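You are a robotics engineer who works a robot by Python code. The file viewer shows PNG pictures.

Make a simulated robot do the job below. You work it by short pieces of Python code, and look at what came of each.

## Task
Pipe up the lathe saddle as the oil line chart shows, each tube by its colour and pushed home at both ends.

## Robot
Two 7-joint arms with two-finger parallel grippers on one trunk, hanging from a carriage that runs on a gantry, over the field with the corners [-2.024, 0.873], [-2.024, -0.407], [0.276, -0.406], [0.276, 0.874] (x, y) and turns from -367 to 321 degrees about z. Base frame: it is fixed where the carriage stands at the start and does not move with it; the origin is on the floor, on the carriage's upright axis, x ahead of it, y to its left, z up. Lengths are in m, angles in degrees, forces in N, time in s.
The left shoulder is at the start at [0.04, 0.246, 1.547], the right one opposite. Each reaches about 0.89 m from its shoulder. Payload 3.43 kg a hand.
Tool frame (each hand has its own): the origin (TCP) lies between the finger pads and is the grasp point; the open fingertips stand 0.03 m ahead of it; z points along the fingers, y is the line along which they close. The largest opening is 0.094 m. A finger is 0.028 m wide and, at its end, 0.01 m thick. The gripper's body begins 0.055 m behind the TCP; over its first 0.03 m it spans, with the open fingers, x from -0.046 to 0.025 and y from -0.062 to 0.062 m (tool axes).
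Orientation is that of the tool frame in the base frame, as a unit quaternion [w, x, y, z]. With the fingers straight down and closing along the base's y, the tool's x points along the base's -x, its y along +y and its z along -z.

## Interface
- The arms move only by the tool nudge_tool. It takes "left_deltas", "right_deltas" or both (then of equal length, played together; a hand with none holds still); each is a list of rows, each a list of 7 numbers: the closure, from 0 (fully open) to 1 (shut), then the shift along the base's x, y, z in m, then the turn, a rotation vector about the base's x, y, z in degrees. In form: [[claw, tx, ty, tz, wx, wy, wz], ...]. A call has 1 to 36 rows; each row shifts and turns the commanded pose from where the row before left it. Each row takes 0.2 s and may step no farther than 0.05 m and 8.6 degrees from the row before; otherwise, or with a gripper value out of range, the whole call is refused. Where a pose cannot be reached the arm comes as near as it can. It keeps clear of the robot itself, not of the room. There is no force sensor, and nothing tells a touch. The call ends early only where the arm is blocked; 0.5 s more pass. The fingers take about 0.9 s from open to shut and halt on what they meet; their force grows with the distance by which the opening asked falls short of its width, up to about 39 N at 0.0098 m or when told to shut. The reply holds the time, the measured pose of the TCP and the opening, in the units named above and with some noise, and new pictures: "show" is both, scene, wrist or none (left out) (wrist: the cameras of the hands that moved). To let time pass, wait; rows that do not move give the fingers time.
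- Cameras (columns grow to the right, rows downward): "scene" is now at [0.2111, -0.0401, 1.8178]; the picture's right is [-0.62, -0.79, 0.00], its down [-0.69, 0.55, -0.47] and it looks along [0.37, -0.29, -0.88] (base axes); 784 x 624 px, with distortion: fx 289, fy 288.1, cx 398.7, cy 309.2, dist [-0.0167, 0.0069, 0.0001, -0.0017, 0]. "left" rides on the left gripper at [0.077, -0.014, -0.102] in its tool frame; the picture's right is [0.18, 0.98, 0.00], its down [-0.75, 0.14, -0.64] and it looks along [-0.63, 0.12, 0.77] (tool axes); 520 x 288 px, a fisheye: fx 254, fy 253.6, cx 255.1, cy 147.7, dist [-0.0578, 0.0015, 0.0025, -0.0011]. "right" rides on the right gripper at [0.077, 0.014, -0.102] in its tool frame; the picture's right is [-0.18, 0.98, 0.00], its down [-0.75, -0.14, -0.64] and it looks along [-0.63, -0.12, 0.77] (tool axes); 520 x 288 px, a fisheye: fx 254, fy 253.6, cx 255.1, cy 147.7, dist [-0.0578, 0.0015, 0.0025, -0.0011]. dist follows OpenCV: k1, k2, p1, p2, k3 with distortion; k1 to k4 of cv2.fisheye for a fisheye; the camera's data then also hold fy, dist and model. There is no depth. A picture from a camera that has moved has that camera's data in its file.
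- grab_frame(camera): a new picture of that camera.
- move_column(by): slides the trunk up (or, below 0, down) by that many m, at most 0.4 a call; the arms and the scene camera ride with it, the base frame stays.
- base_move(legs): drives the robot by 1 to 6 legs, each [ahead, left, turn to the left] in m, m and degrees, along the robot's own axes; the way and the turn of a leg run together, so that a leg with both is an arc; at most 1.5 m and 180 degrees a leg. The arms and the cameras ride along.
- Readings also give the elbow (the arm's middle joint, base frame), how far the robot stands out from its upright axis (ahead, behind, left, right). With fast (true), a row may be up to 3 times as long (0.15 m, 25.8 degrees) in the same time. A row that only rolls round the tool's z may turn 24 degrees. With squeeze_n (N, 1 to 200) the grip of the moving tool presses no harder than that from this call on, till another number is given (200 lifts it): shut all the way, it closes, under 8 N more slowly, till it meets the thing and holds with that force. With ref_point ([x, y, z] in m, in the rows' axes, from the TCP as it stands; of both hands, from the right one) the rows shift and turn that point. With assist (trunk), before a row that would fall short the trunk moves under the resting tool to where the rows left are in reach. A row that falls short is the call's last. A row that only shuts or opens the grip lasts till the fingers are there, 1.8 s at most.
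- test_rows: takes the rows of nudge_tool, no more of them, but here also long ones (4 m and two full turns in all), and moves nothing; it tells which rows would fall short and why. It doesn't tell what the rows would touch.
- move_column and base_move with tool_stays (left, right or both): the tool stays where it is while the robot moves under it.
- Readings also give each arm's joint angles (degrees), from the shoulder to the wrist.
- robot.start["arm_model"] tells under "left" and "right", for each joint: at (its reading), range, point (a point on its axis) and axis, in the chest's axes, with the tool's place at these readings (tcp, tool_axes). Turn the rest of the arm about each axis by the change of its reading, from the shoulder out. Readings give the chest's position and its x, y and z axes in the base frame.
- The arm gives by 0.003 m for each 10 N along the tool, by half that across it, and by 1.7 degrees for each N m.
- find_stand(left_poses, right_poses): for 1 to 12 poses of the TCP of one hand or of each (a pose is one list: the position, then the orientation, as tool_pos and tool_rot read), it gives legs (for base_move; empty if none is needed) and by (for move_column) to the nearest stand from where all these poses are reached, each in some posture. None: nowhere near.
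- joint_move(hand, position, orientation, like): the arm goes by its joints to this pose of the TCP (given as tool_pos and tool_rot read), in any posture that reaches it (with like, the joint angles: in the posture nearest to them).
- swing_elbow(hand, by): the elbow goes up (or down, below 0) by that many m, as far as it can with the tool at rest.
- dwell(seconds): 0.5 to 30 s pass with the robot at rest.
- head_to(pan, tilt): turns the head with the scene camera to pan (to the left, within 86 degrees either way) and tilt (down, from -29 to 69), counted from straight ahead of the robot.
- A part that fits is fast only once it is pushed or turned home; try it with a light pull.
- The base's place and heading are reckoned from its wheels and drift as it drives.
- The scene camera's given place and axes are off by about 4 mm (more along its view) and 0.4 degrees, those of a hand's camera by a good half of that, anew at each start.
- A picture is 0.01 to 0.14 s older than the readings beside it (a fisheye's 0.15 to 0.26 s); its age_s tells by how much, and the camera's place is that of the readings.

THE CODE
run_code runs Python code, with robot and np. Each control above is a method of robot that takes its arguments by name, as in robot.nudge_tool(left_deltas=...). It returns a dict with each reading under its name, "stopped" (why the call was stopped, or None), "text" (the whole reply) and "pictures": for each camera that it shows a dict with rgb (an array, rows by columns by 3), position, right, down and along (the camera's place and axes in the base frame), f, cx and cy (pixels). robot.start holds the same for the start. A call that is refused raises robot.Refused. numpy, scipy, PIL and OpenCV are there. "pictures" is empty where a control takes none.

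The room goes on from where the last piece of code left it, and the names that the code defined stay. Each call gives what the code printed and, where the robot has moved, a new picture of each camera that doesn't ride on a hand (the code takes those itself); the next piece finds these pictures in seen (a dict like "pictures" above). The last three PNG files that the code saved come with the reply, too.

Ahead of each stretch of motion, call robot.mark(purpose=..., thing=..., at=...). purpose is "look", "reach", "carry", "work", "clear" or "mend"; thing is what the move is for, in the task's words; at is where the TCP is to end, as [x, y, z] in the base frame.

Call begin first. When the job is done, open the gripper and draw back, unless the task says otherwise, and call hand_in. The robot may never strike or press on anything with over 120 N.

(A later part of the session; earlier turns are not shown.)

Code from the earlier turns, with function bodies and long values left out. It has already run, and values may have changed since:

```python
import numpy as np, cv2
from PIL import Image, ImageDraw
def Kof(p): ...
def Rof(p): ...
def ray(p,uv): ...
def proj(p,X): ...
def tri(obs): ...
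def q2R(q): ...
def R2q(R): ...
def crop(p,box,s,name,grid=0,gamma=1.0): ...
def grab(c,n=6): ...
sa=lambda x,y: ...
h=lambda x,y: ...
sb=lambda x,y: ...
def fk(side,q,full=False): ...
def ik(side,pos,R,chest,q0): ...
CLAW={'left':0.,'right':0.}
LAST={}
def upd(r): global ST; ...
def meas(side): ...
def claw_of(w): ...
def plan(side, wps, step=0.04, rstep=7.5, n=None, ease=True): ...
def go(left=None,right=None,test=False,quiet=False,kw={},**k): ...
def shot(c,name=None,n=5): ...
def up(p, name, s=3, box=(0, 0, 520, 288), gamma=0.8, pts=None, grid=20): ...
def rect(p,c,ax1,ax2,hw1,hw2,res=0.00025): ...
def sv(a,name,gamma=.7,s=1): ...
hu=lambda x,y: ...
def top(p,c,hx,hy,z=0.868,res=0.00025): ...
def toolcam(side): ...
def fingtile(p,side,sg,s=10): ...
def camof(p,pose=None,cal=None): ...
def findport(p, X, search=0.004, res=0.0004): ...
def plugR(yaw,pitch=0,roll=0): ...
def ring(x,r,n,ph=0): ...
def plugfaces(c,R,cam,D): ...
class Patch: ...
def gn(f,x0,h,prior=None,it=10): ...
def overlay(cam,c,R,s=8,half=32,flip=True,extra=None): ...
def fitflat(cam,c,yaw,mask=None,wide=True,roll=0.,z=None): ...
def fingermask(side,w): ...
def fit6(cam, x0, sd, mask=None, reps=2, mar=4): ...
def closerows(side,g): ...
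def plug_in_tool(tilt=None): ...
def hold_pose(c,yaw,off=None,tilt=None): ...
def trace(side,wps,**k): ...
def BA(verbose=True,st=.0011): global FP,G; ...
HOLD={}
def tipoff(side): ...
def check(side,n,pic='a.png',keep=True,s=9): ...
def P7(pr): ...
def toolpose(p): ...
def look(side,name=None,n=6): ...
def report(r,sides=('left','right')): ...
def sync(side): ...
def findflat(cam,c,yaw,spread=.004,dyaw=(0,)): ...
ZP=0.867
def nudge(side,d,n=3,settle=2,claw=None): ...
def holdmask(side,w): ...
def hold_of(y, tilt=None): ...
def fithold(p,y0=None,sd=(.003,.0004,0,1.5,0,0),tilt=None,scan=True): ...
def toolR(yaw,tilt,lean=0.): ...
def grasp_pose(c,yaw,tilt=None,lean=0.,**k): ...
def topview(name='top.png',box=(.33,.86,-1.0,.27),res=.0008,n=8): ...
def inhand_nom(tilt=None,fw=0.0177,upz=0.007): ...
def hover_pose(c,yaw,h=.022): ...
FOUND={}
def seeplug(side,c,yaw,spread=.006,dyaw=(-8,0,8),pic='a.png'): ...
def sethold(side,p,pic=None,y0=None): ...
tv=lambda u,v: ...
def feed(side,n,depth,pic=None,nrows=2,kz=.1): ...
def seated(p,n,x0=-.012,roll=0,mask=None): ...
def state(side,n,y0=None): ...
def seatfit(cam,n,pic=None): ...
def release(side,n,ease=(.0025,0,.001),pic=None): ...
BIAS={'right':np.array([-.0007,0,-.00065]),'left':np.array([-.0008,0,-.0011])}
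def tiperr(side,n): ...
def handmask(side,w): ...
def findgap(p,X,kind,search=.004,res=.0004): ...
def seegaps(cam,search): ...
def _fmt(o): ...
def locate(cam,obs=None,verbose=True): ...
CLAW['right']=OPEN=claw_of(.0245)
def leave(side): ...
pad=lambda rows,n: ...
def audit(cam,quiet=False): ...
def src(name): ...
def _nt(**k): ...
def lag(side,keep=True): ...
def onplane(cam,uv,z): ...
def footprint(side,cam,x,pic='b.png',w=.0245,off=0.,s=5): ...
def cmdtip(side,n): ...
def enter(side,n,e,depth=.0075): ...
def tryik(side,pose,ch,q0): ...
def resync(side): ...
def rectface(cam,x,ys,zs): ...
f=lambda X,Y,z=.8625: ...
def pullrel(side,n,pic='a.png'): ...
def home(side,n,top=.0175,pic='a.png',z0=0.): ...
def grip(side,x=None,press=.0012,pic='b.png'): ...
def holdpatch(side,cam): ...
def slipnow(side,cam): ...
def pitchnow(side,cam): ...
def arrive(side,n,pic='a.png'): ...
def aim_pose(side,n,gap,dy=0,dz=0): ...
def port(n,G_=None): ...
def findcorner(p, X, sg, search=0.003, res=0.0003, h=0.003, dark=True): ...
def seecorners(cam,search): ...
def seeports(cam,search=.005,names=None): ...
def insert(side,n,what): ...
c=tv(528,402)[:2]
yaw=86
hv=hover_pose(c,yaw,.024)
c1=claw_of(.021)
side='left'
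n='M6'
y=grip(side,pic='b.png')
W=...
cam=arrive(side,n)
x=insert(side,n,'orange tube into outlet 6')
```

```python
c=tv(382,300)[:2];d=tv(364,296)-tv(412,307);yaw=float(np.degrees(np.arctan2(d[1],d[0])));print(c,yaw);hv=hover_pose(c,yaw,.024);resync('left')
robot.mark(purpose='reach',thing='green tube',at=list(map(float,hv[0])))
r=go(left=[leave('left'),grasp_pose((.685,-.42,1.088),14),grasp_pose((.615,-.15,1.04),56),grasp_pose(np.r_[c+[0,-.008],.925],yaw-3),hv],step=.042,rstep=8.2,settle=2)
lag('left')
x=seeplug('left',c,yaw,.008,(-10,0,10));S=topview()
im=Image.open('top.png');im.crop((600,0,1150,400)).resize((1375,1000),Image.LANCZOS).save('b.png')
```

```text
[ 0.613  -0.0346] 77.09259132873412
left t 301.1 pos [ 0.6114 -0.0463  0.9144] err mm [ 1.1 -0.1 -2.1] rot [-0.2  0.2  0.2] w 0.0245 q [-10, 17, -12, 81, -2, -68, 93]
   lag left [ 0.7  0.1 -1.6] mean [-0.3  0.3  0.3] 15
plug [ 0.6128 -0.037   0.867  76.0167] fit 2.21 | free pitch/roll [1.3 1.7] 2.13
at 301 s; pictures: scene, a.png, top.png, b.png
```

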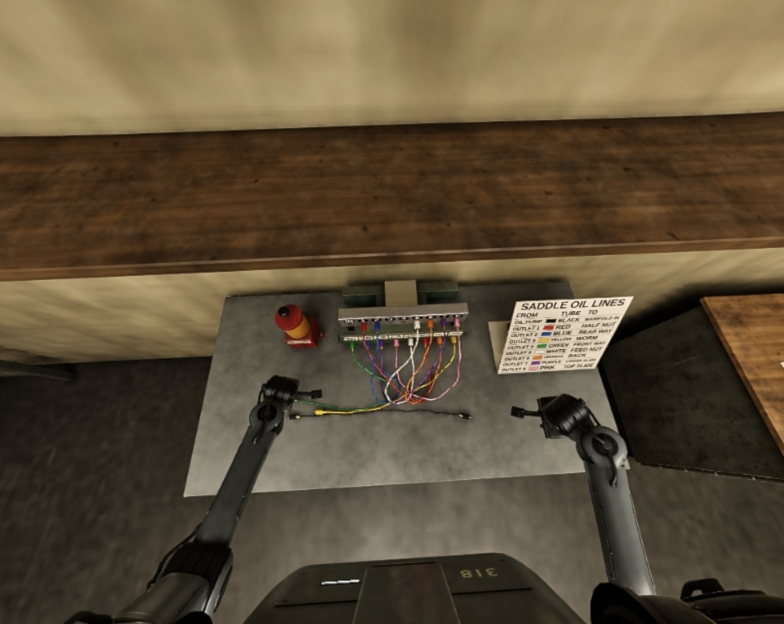

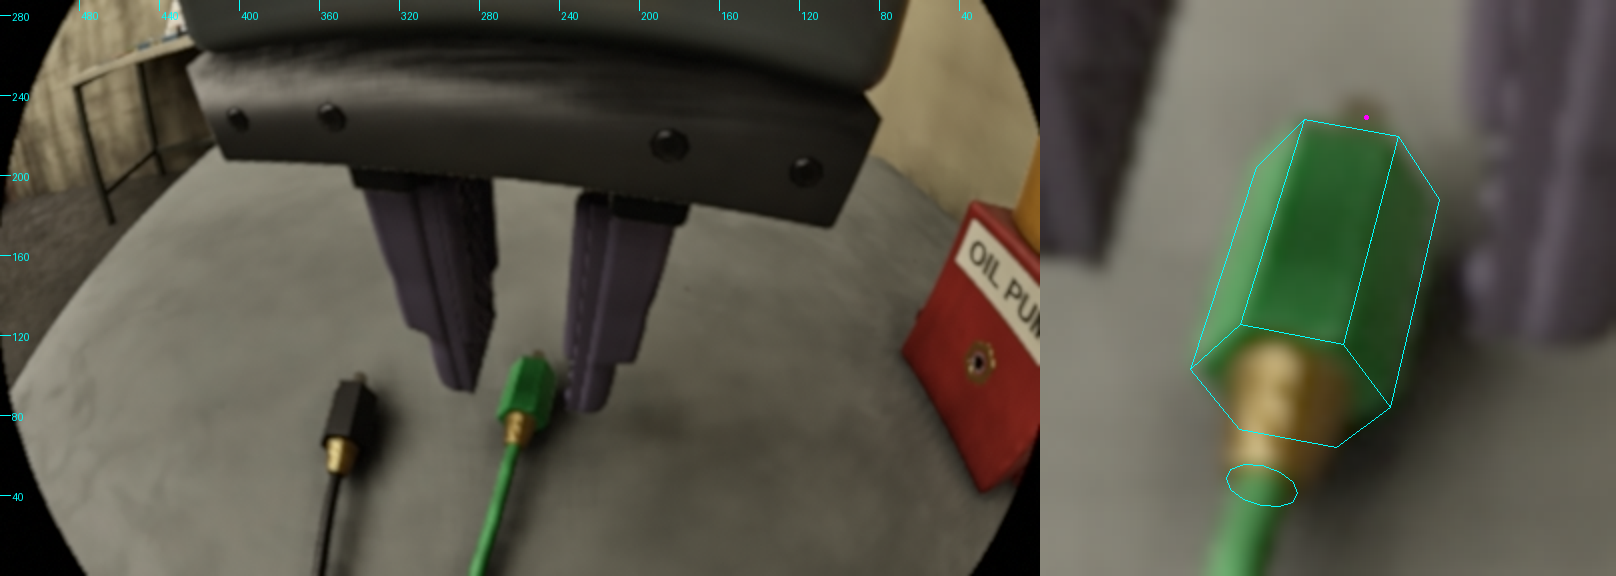

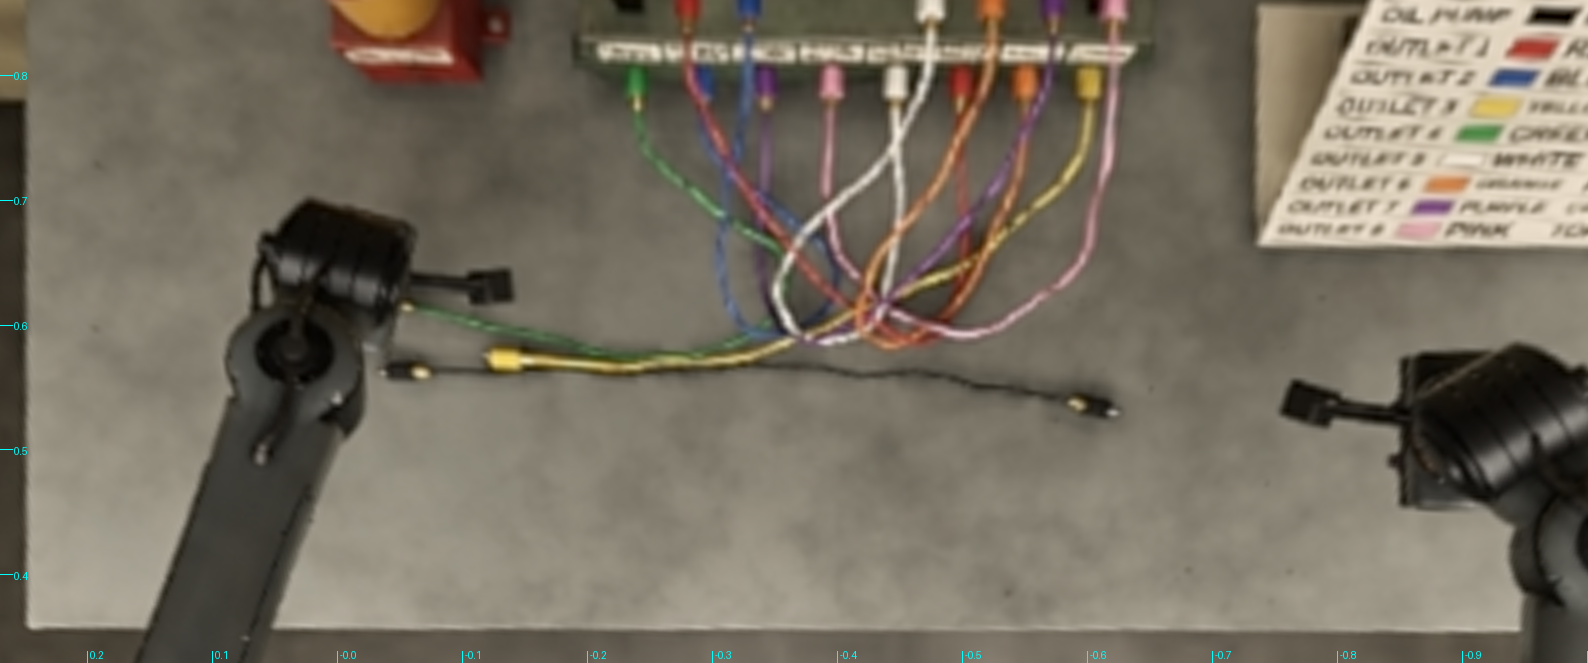

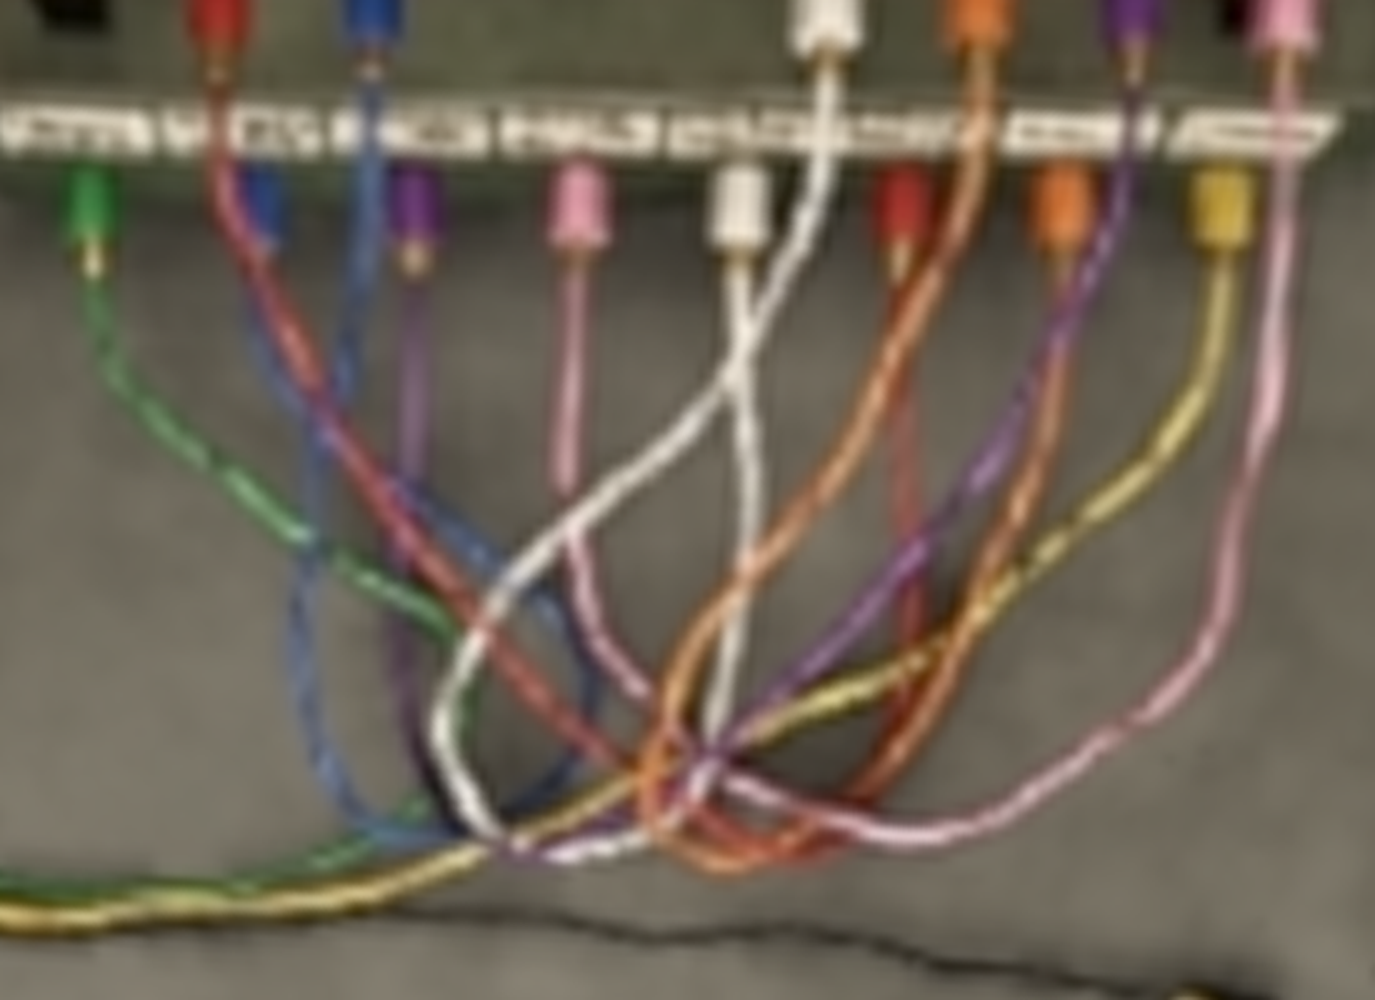

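```python
side='left';n='M4'
robot.mark(purpose='reach',thing='green tube',at=[float(v) for v in grasp_pose(FOUND[side][1][:3],FOUND[side][1][3])[0]])
y=grip(side,pic='b.png');resync('left')
assert .0135<LAST['left_grip_width']<.0152 and abs(y[0])<.003 and meas('left')[0][2]<.8935
W=[grasp_pose((.611,-.045,.90),76),grasp_pose((.595,-.135,1.045),63),grasp_pose((.60,-.27,1.125),37),grasp_pose((.685,-.385,1.10),10),aim_pose(side,n,.033,dz=.02),aim_pose(side,n,.008)]
robot.mark(purpose='carry',thing='green tube',at=list(map(float,aim_pose(side,n,.008)[0])))
r=go(left=W,step=.037,settle=2)
lag(side);cam=arrive(side,n);audit(cam);S=topview()
```

```text
left t 303.0 pos [ 0.6117 -0.049   0.8918] err mm [ 1.8 -0.4  0.5] rot [ 0.3 -0.2 -0. ] w 0.0142 q [-8, 17, -14, 76, 0, -64, 93]
hold fw/left mm [-3.  -0.4] yaw -3.2 fit 7.2 | with pitch: fw -2.2 pitch 3.4
Traceback (most recent call last):
  File "code150", line 4, in <module>
    assert .0135<LAST['left_grip_width']<.0152 and abs(y[0])<.003 and meas('left')[0][2]<.8935
           ^^^^^^^^^^^^^^^^^^^^^^^^^^^^^^^^^^^^^^^^^^^^^^^^^^^^^^^^^^^^^^^^^^^^^^^^^^^^^^^^^^^
AssertionError
at 303 s; pictures: scene, b.png
```

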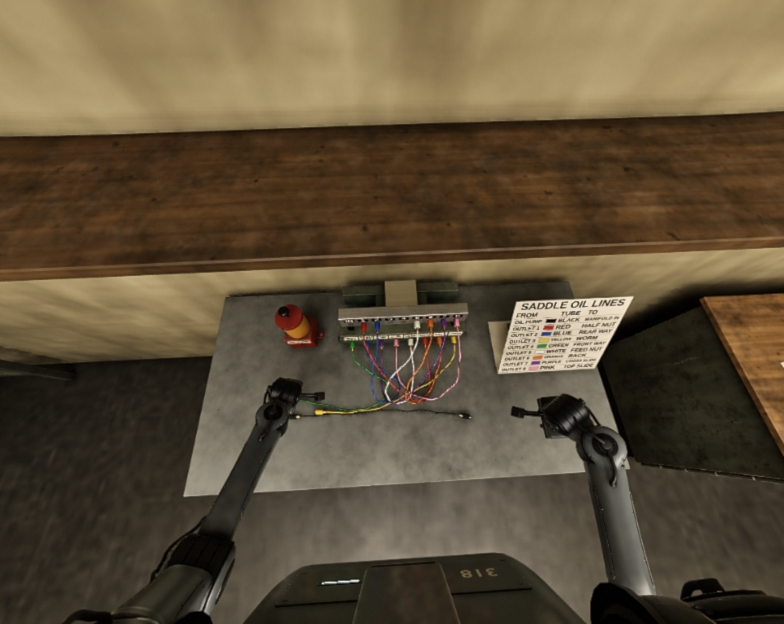

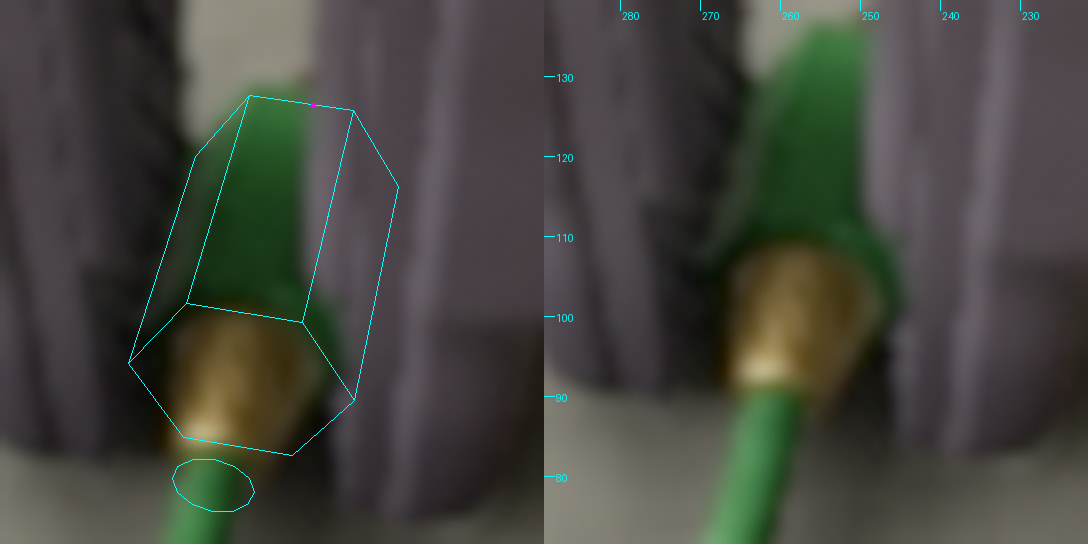

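```python
HOLD[side]=hold_of(np.r_[-.0013+BIAS[side][0],BIAS[side][1:],0,0,0])
W=[grasp_pose((.611,-.045,.90),76),grasp_pose((.595,-.135,1.045),63),grasp_pose((.60,-.27,1.125),37),grasp_pose((.685,-.385,1.10),10),aim_pose(side,n,.033,dz=.02),aim_pose(side,n,.008)]
robot.mark(purpose='carry',thing='green tube',at=list(map(float,aim_pose(side,n,.008)[0])))
r=go(left=W,step=.037,settle=2)
lag(side);cam=arrive(side,n);audit(cam);S=topview()
```

```text
left t 307.4 pos [ 0.7598 -0.4142  1.0703] err mm [-0.1  2.2  1.1] rot [-0.2 -0.1 -0.2] w 0.0142 q [22, -2, -41, 73, -21, -80, 62]
   lag left [-0.4  2.5  1.4] mean [-0.3  0.4  0.4] 16
 [M0 N0 N1 N5 N6 N7 L2 L6 L7 R2 R5 R6] d [-0.7 -0.6  0.7] res 0.3 L170 tip-port mm [-7.9  0.9  1.6] axis yaw/pitch [0.  0.1] w 0.0142
hold fw/left mm [-0.5  0.1] yaw -0.2 fit 5.5 | with pitch: fw -1.0 pitch -1.7
tip-port [-7.1  0.9  1.6]
audit {'M1': np.float64(-11.0), 'M2': np.float64(-11.0), 'M5': np.float64(-11.2), 'M6': np.float64(-10.7), 'M7': np.float64(-11.5), 'M8': np.float64(-11.5), 'S2': np.float64(-12.5), 'S3': np.float64(-10.8)}
at 307 s; pictures: scene, a.png, top.png
```

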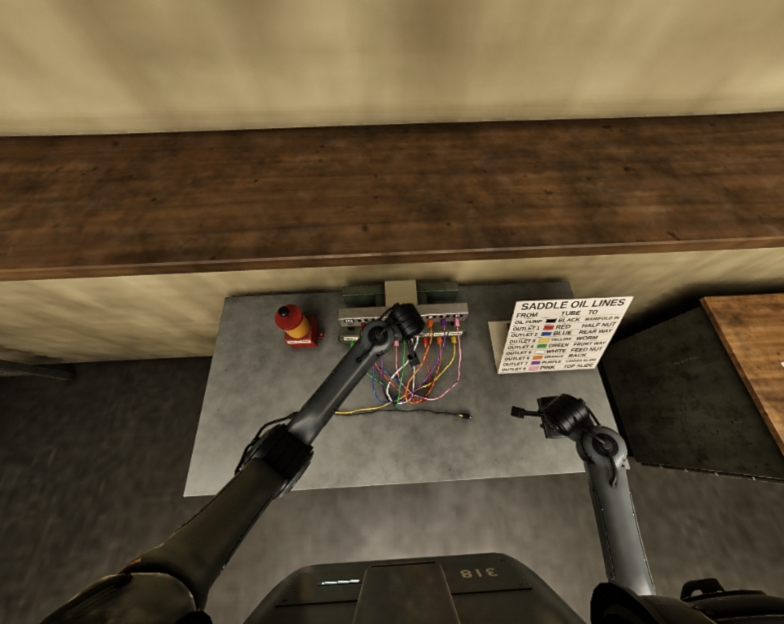

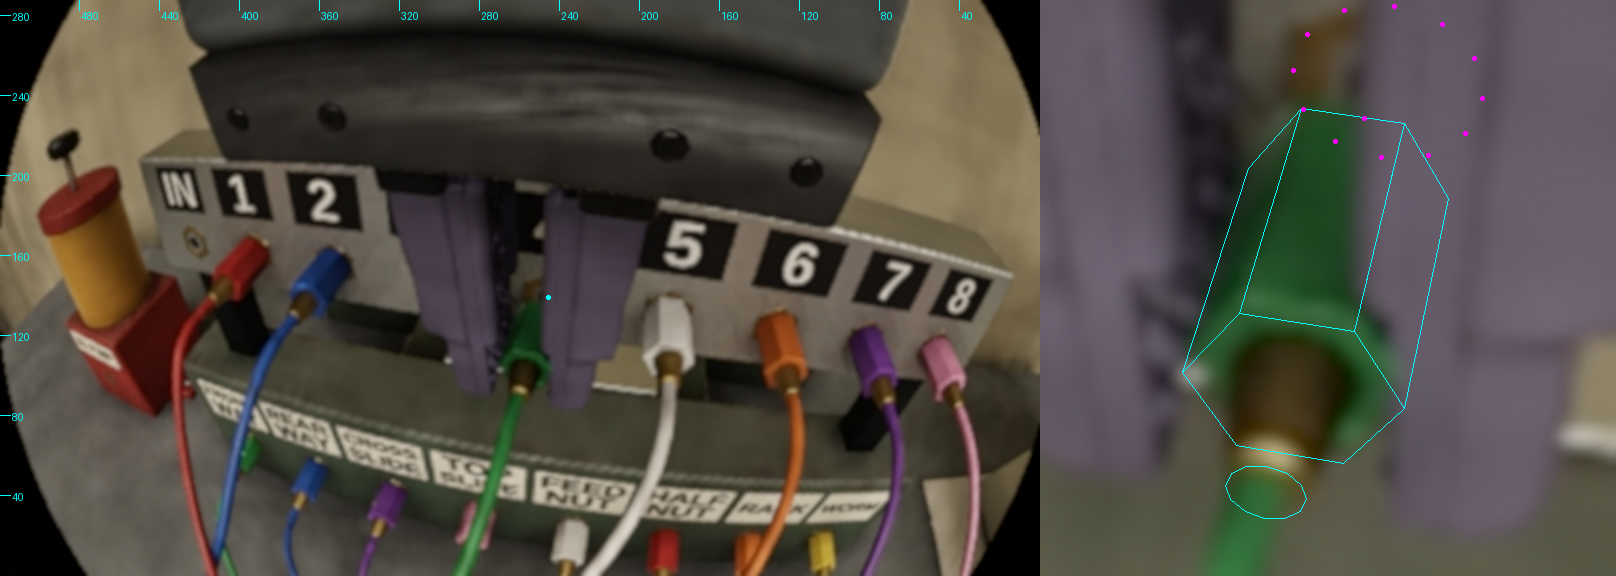

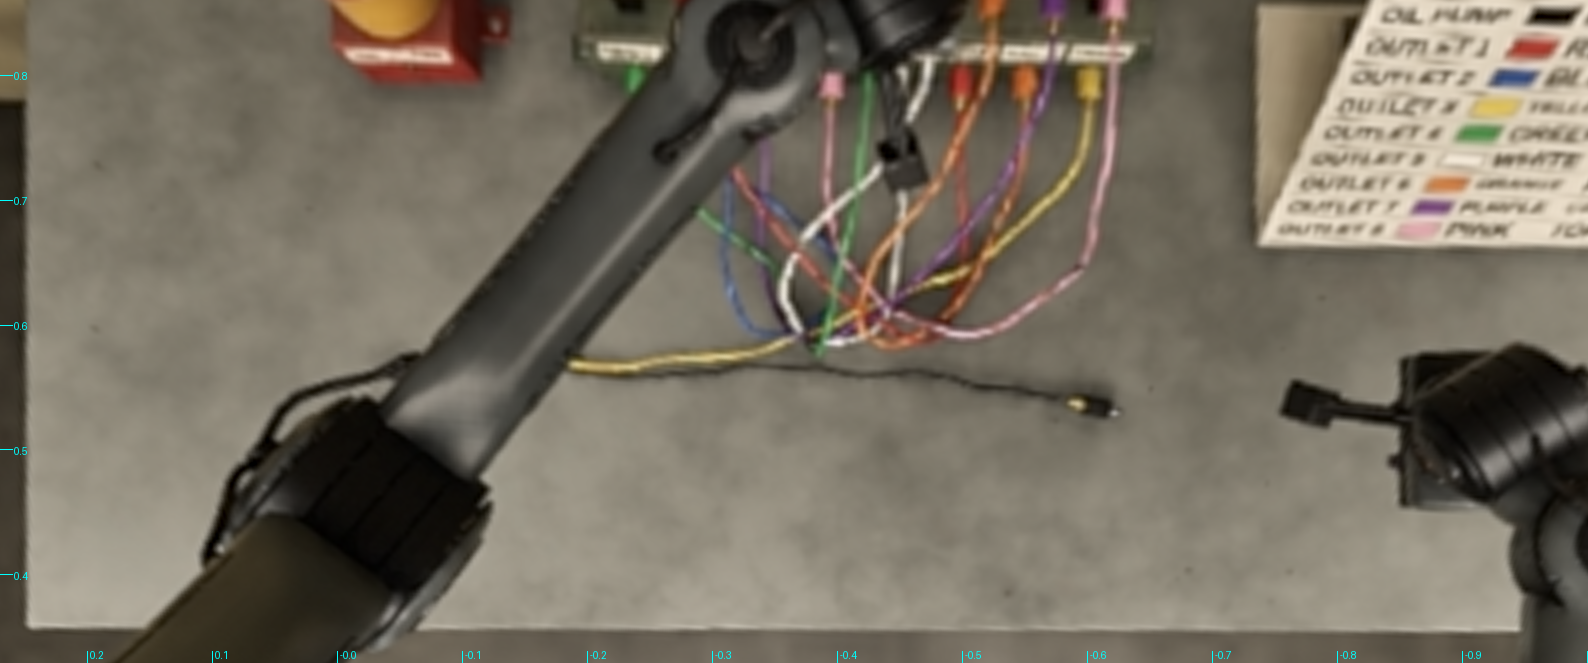

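```python
x=insert(side,n,'green tube into outlet 4')
```

```text
[M0 N0 N1 N5 N6 N7 L6 L7 R2 R5 R6] d [ 0.  -0.1 -0.1] res 0.2 L171 tip-port mm [-1.6 -0.2 -0.4] axis yaw/pitch [0.  0.1] w 0.0142
 [M0 N0 N1 N2 N5 N6 N7 L3 L6 L7 R2 R5 R6] d [-0.3  0.1  0.7] res 0.3 L172 tip-port mm [ 3.1 -0.2 -0.4] axis yaw/pitch [-0.1 -0.5] w 0.0142
   pitch -2.6 slip 0.0
   cmd tip [ 7.2 -0.8 -0.7]
 [M0 N1 N2 N5 N6 N7 L3 L6 R2 R5 R6] d [-0.4 -0.2  0.4] res 0.2 L173 tip-port mm [ 7.6 -0.2 -0.6] axis yaw/pitch [-0.  -1.2] w 0.0142
   (slip match weak 0.73)
   pitch -3.0 slip 0.2
 [M0 N1 N2 N5 N6 N7 L3 L6 R2 R5 R6] d [-0.6  0.4  0.2] res 0.2 L174 tip-port mm [ 7.6 -0.2 -0.6] axis yaw/pitch [-0.  -1.5] w 0.0142
   (slip match weak 0.75)
   pitch -2.1 slip 0.0
 [M0 N1 N2 N5 N6 N7 L3 L6 R2 R5 R6] d [-0.6  0.4  0.2] res 0.2 L175 tip-port mm [ 7.6 -0.2 -0.6] axis yaw/pitch [-0.  -1.5] w 0.0142
   back by [-15.    0.   -4.6]
 [M0 N0 N1 N2 N5 N6 N7 L3 L6 L7 R2 R5 R6] d [-0.6 -0.1  1.1] res 0.2 L176 tip-port mm [ 7.6 -0.1 -0.4] axis yaw/pitch [0.1 0.1] w 0.0142
   under light pull moved 0.0 cmd tip [ 5.8 -0.8 -0.2]
 [M0 N1 N5 N6 N7 L6 R2 R5 R6] d [-0.6  0.9  1.2] res 0.2 L177 tip-port mm [ 7.7 -0.2  1.8] axis yaw/pitch [0.1 0.1] w 0.0245
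seat M4 [-10.52  -0.06  -0.43] [ 0.1 -0.8  1.1] 3.53
   lag left [1.4 0.4 0.1] mean [-0.2  0.4  0.3] 17
at 313 s; pictures: scene, a.png
```

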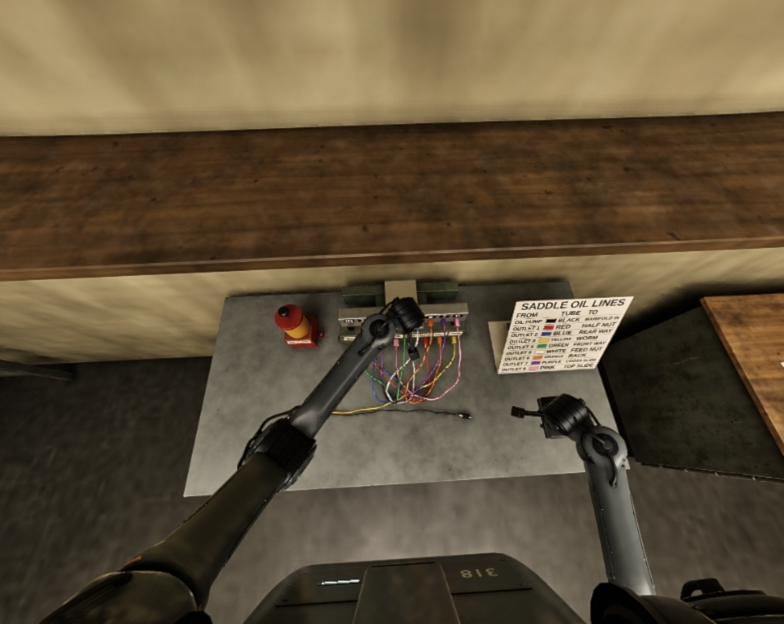

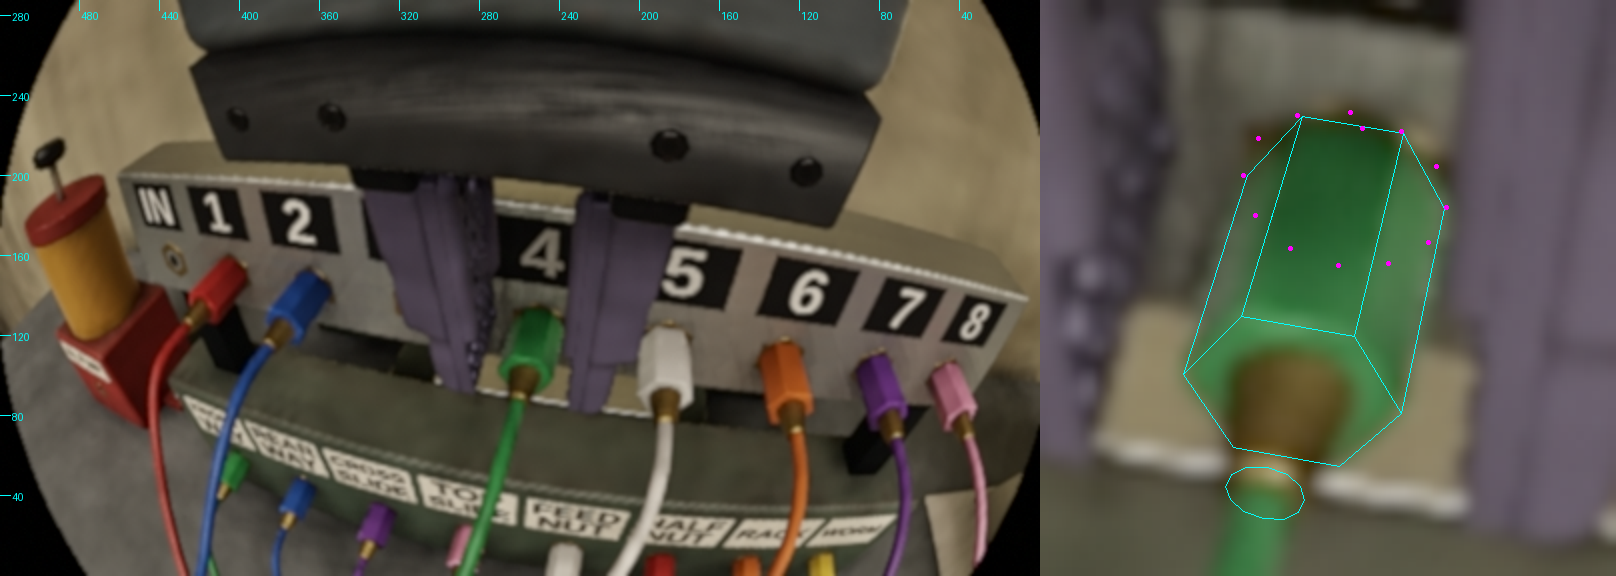

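```python
cy=tv(504,358)[:2];print(cy,tv(402,371),tv(430,371));yaw=87;c=np.array([.579,-.094]);hv=hover_pose(c,yaw,.022);resync('left')
robot.mark(purpose='reach',thing='yellow tube',at=list(map(float,hover_pose(cy,yaw,0)[0])))
r=go(left=[leave('left'),grasp_pose((.685,-.36,1.088),14),grasp_pose((.595,-.17,1.04),58),grasp_pose(np.r_[c+[0,-.006],.923],yaw-3),hv],step=.042,rstep=8.2,settle=2)
lag('left')
x=seeplug('left',cy,yaw,.008,(-10,0,10));cam=camof(FOUND['left'][0]);up(cam,'b.png',s=6,box=(170,0,370,150),grid=10)
```

```text
[ 0.5666 -0.1322] [ 0.5562 -0.0506  0.867 ] [ 0.5562 -0.073   0.867 ]
left t 317.0 pos [ 0.5785 -0.1064  0.9143] err mm [ 0.1 -0.5 -0.2] rot [-0.   0.   0.3] w 0.0245 q [-11, 17, -22, 85, 8, -73, 104]
   lag left [-0.1 -0.1  0.2] mean [-0.2  0.4  0.3] 18
plug [ 0.5652 -0.1355  0.867  82.8923] fit 2.57 | free pitch/roll [0.9 3.1] 2.07
at 317 s; pictures: scene, a.png, b.png
```

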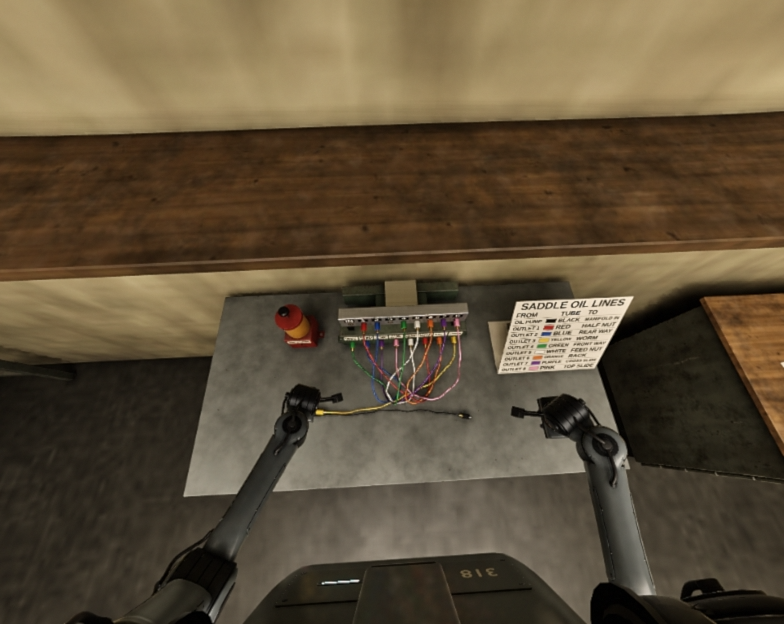

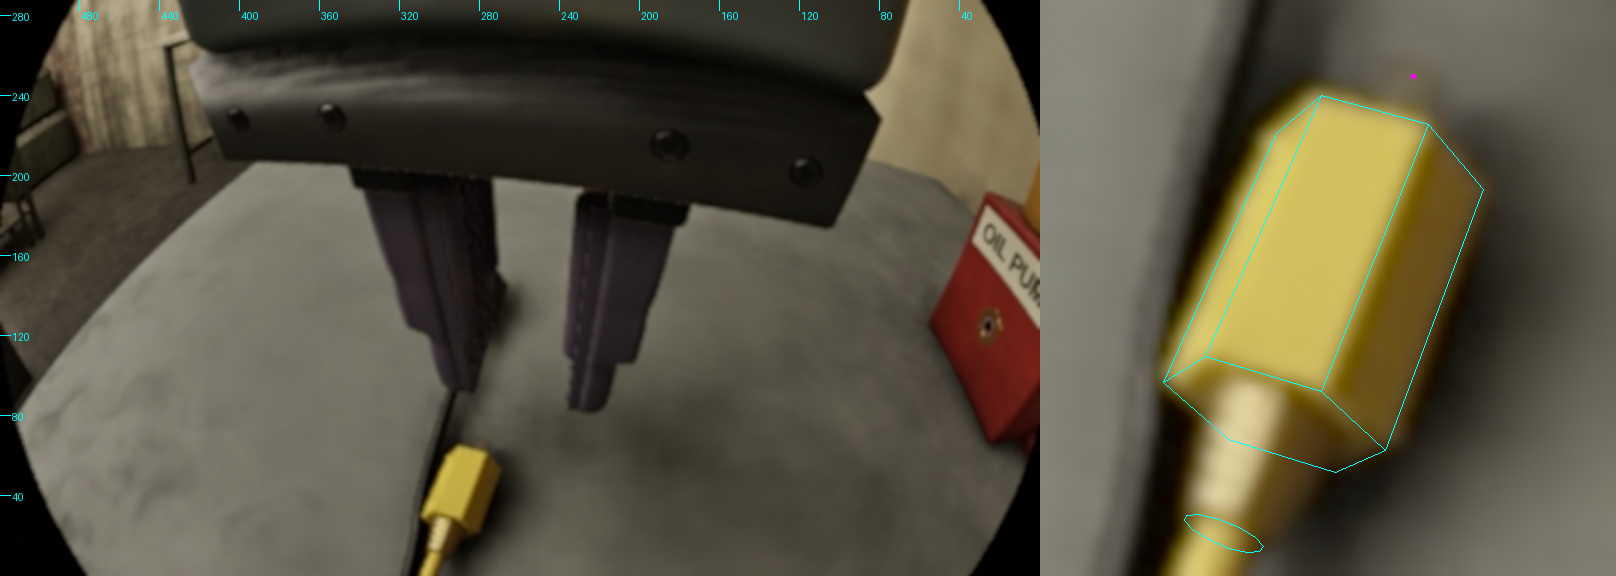

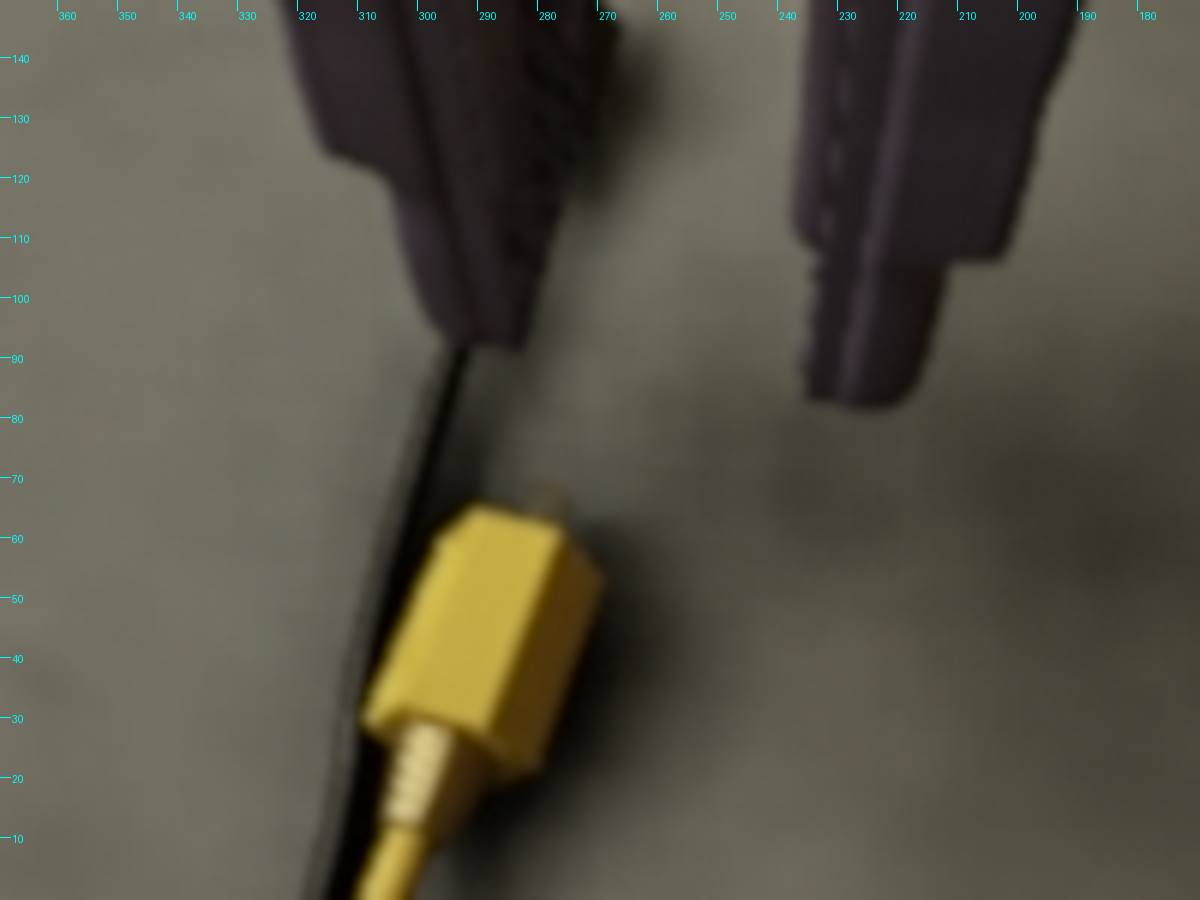

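```python
print([np.round(onplane(cam,uv,z),4) for uv,z in[((294,90),.8645),((302,65),.863),((309,40),.8625),((315,10),.8625)]])
xs=np.array([.5795,-.096,ZP,84.]);R_=plugR(84,0,0);pts=[]
for sg in(-1,1):
    for a in np.linspace(-.016,.008,7):
        for b in(.01225,.02225): pts.append(np.r_[xs[:2],.861]+R_@[a,sg*b,0])
up(cam,'b.png',s=6,box=(170,0,370,150),grid=10,pts=list(proj(cam,pts)))
print(inhand_nom(None),src('inhand_nom'))
```

```text
[array([ 0.5532, -0.0986,  0.8645]), array([ 0.5528, -0.1182,  0.863 ]), array([ 0.5531, -0.1363,  0.8625]), array([ 0.5547, -0.1561,  0.8625])]
[-0.0054  0.      0.0276] ('lib9.py', 'def inhand_nom(tilt=None,fw=0.0177,upz=0.007):\n    a=np.radians(TILT if tilt is None else tilt);f=np.array([-np.cos(a),0,np.sin(a)]);u=np.array([-np.sin(a),0,-np.cos(a)])\n    return np.array([0.0135,0,0.0301])+fw*f+upz*u\n')
at 317 s; pictures: b.png
```

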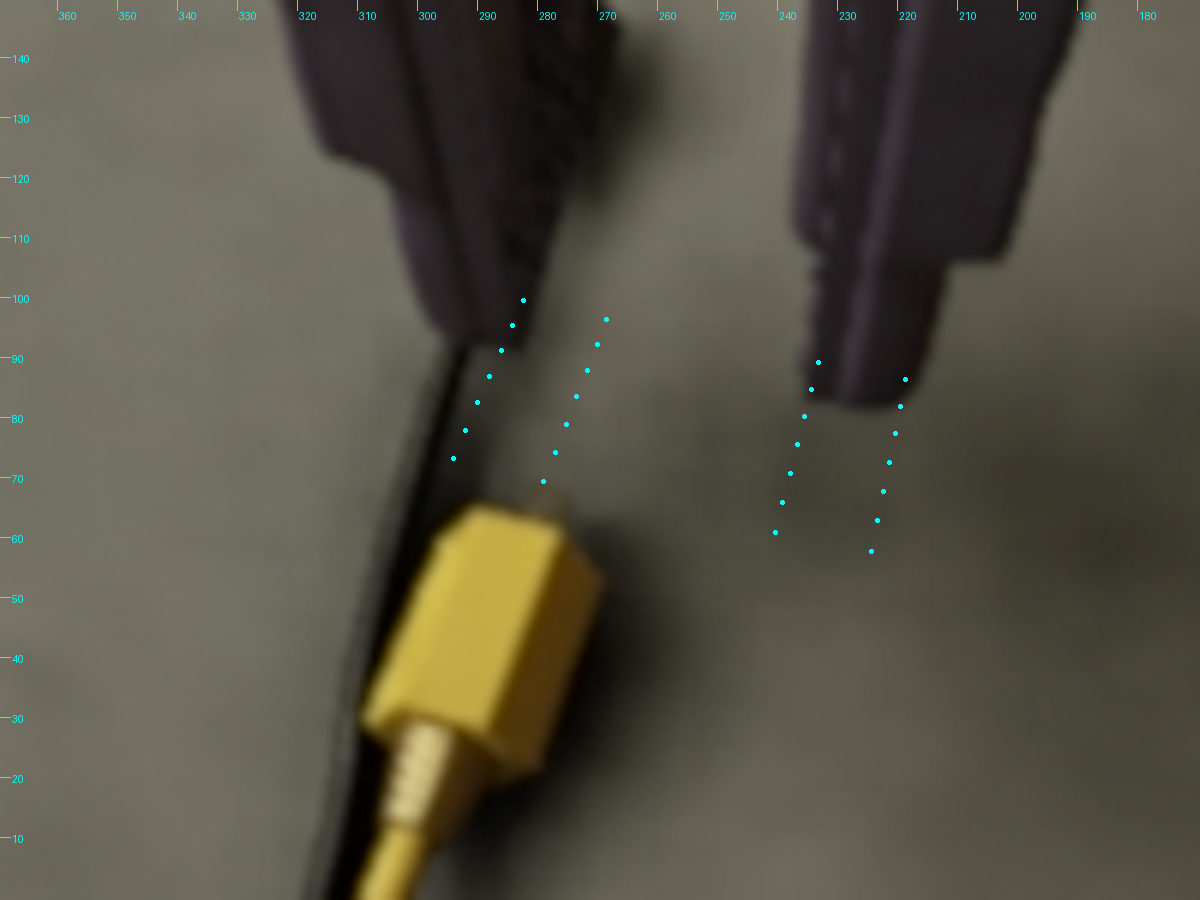

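```python
resync('left');zz=ZP-.0001;xy=FOUND['left'][1]
W=[grasp_pose((.581,-.092,ZP+.008),84),grasp_pose((.581,-.092,zz),83),grasp_pose((.5665,-.093,zz),83),grasp_pose((.5645,-.115,zz),83),grasp_pose((xy[0]-.0005,xy[1],zz),83)]
r=go(left=W,knots=[0,1.5,3,5,7,9],n=9,settle=2)
x=seeplug('left',xy[:2],xy[3],.005,(-8,0,8));cam=camof(FOUND['left'][0]);up(cam,'b.png',s=6,box=(170,0,370,150),grid=10)
```

```text
left t 319.3 pos [ 0.5638 -0.1474  0.891 ] err mm [ 0.5 -0.1 -1.4] rot [0.2 0.  0.1] w 0.0245 q [-9, 16, -31, 81, 11, -70, 106]
plug [ 0.5639 -0.1389  0.867  82.056 ] fit 4.26 | free pitch/roll [-3.2 -2.8] 3.96
at 319 s; pictures: scene, a.png, b.png
```

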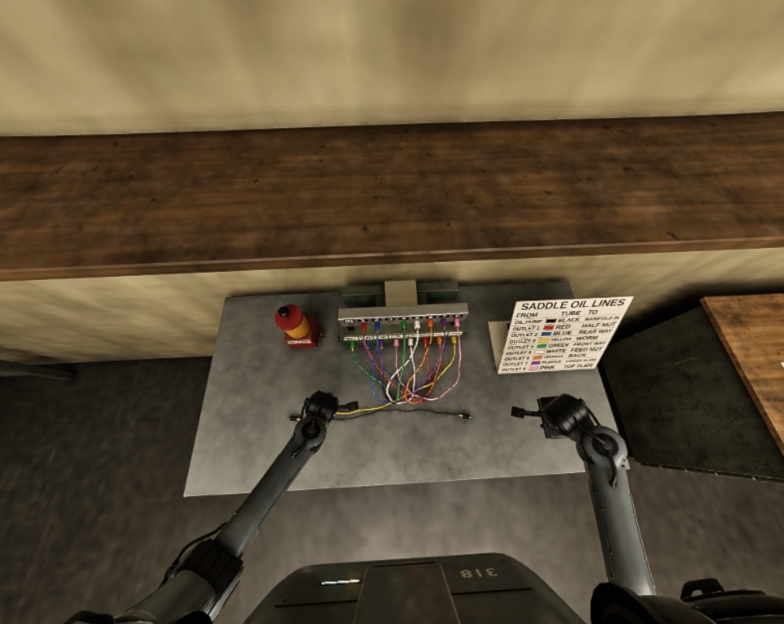

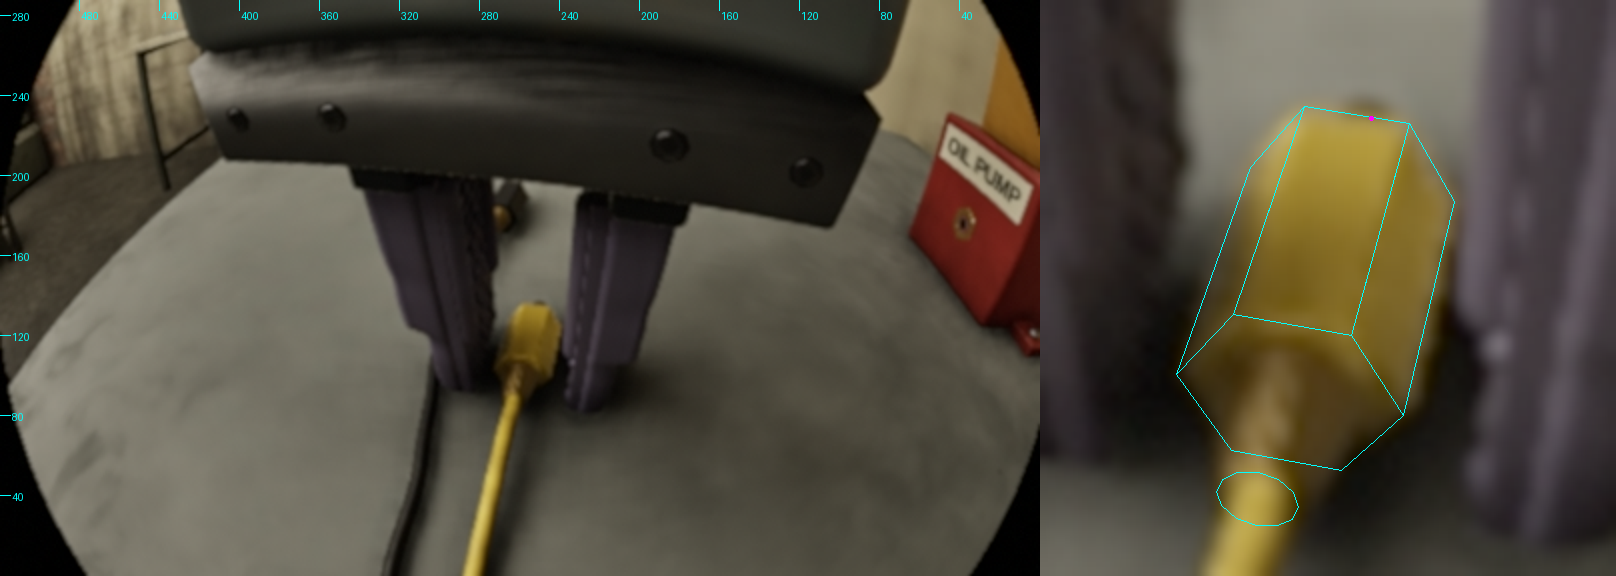

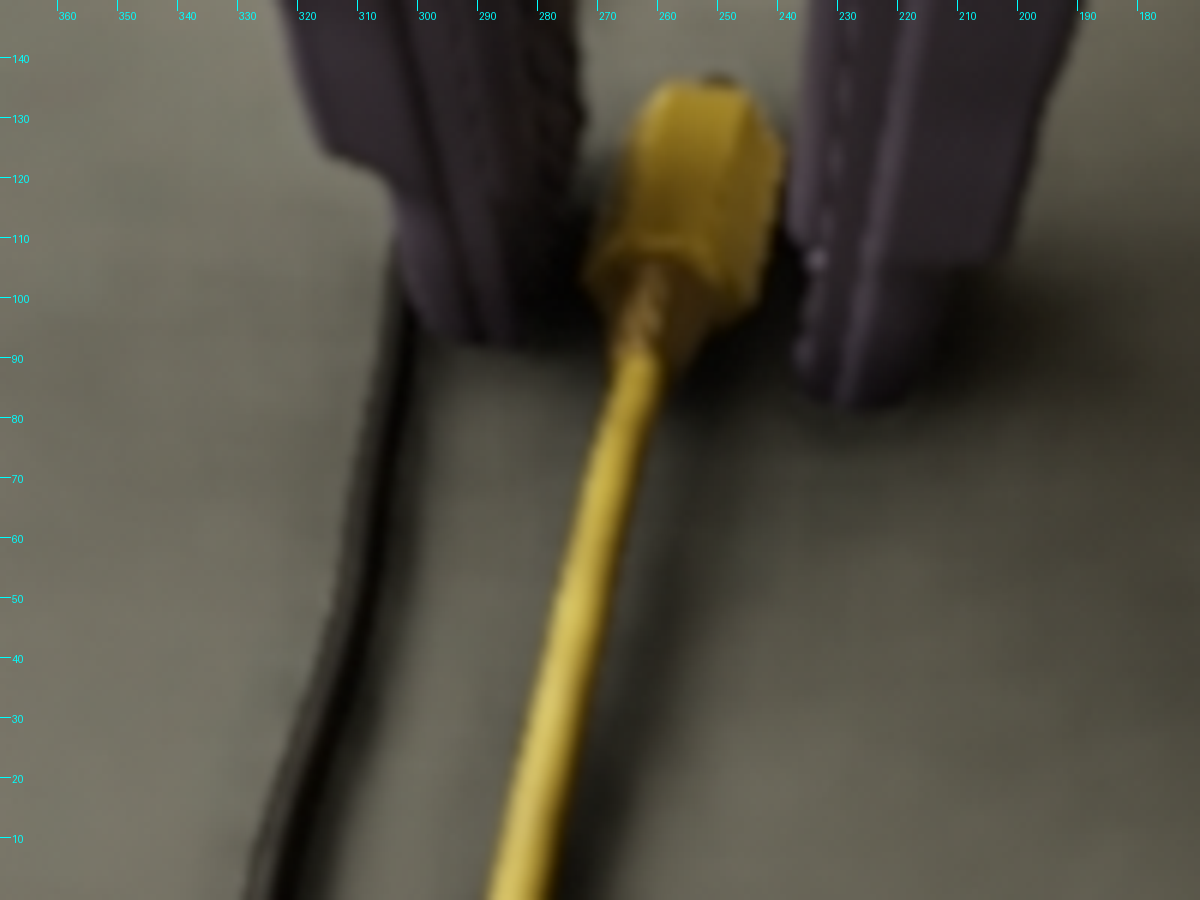

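```python
side='left';n='M3';ax=plugR(82.5,0,0)[:,0];d=-.0028*ax+[0,0,-.0005]
r=robot.nudge_tool(left_deltas=[[OPEN,*map(float,d),0,0,0],[OPEN,0,0,0,0,0,0],[1.,0,0,0,0,0,0],[1.,0,0,0,0,0,0]]);upd(r);CLAW[side]=1.;resync(side);report(r,[side])
p=shot(side,None,8);y=sethold(side,p,'b.png');S=topview()
```

```text
left t 320.7 pos [ 0.5636 -0.1511  0.892 ] err mm [ 0.7 -1.   0.1] rot [ 0.2 -0.  -0.5] w 0.0142 q [-9, 16, -32, 81, 11, -70, 106]
hold fw/left mm [0.6 0.1] yaw -1.3 fit 7.3 | with pitch: fw 0.8 pitch 2.0
at 321 s; pictures: scene, b.png, top.png
```

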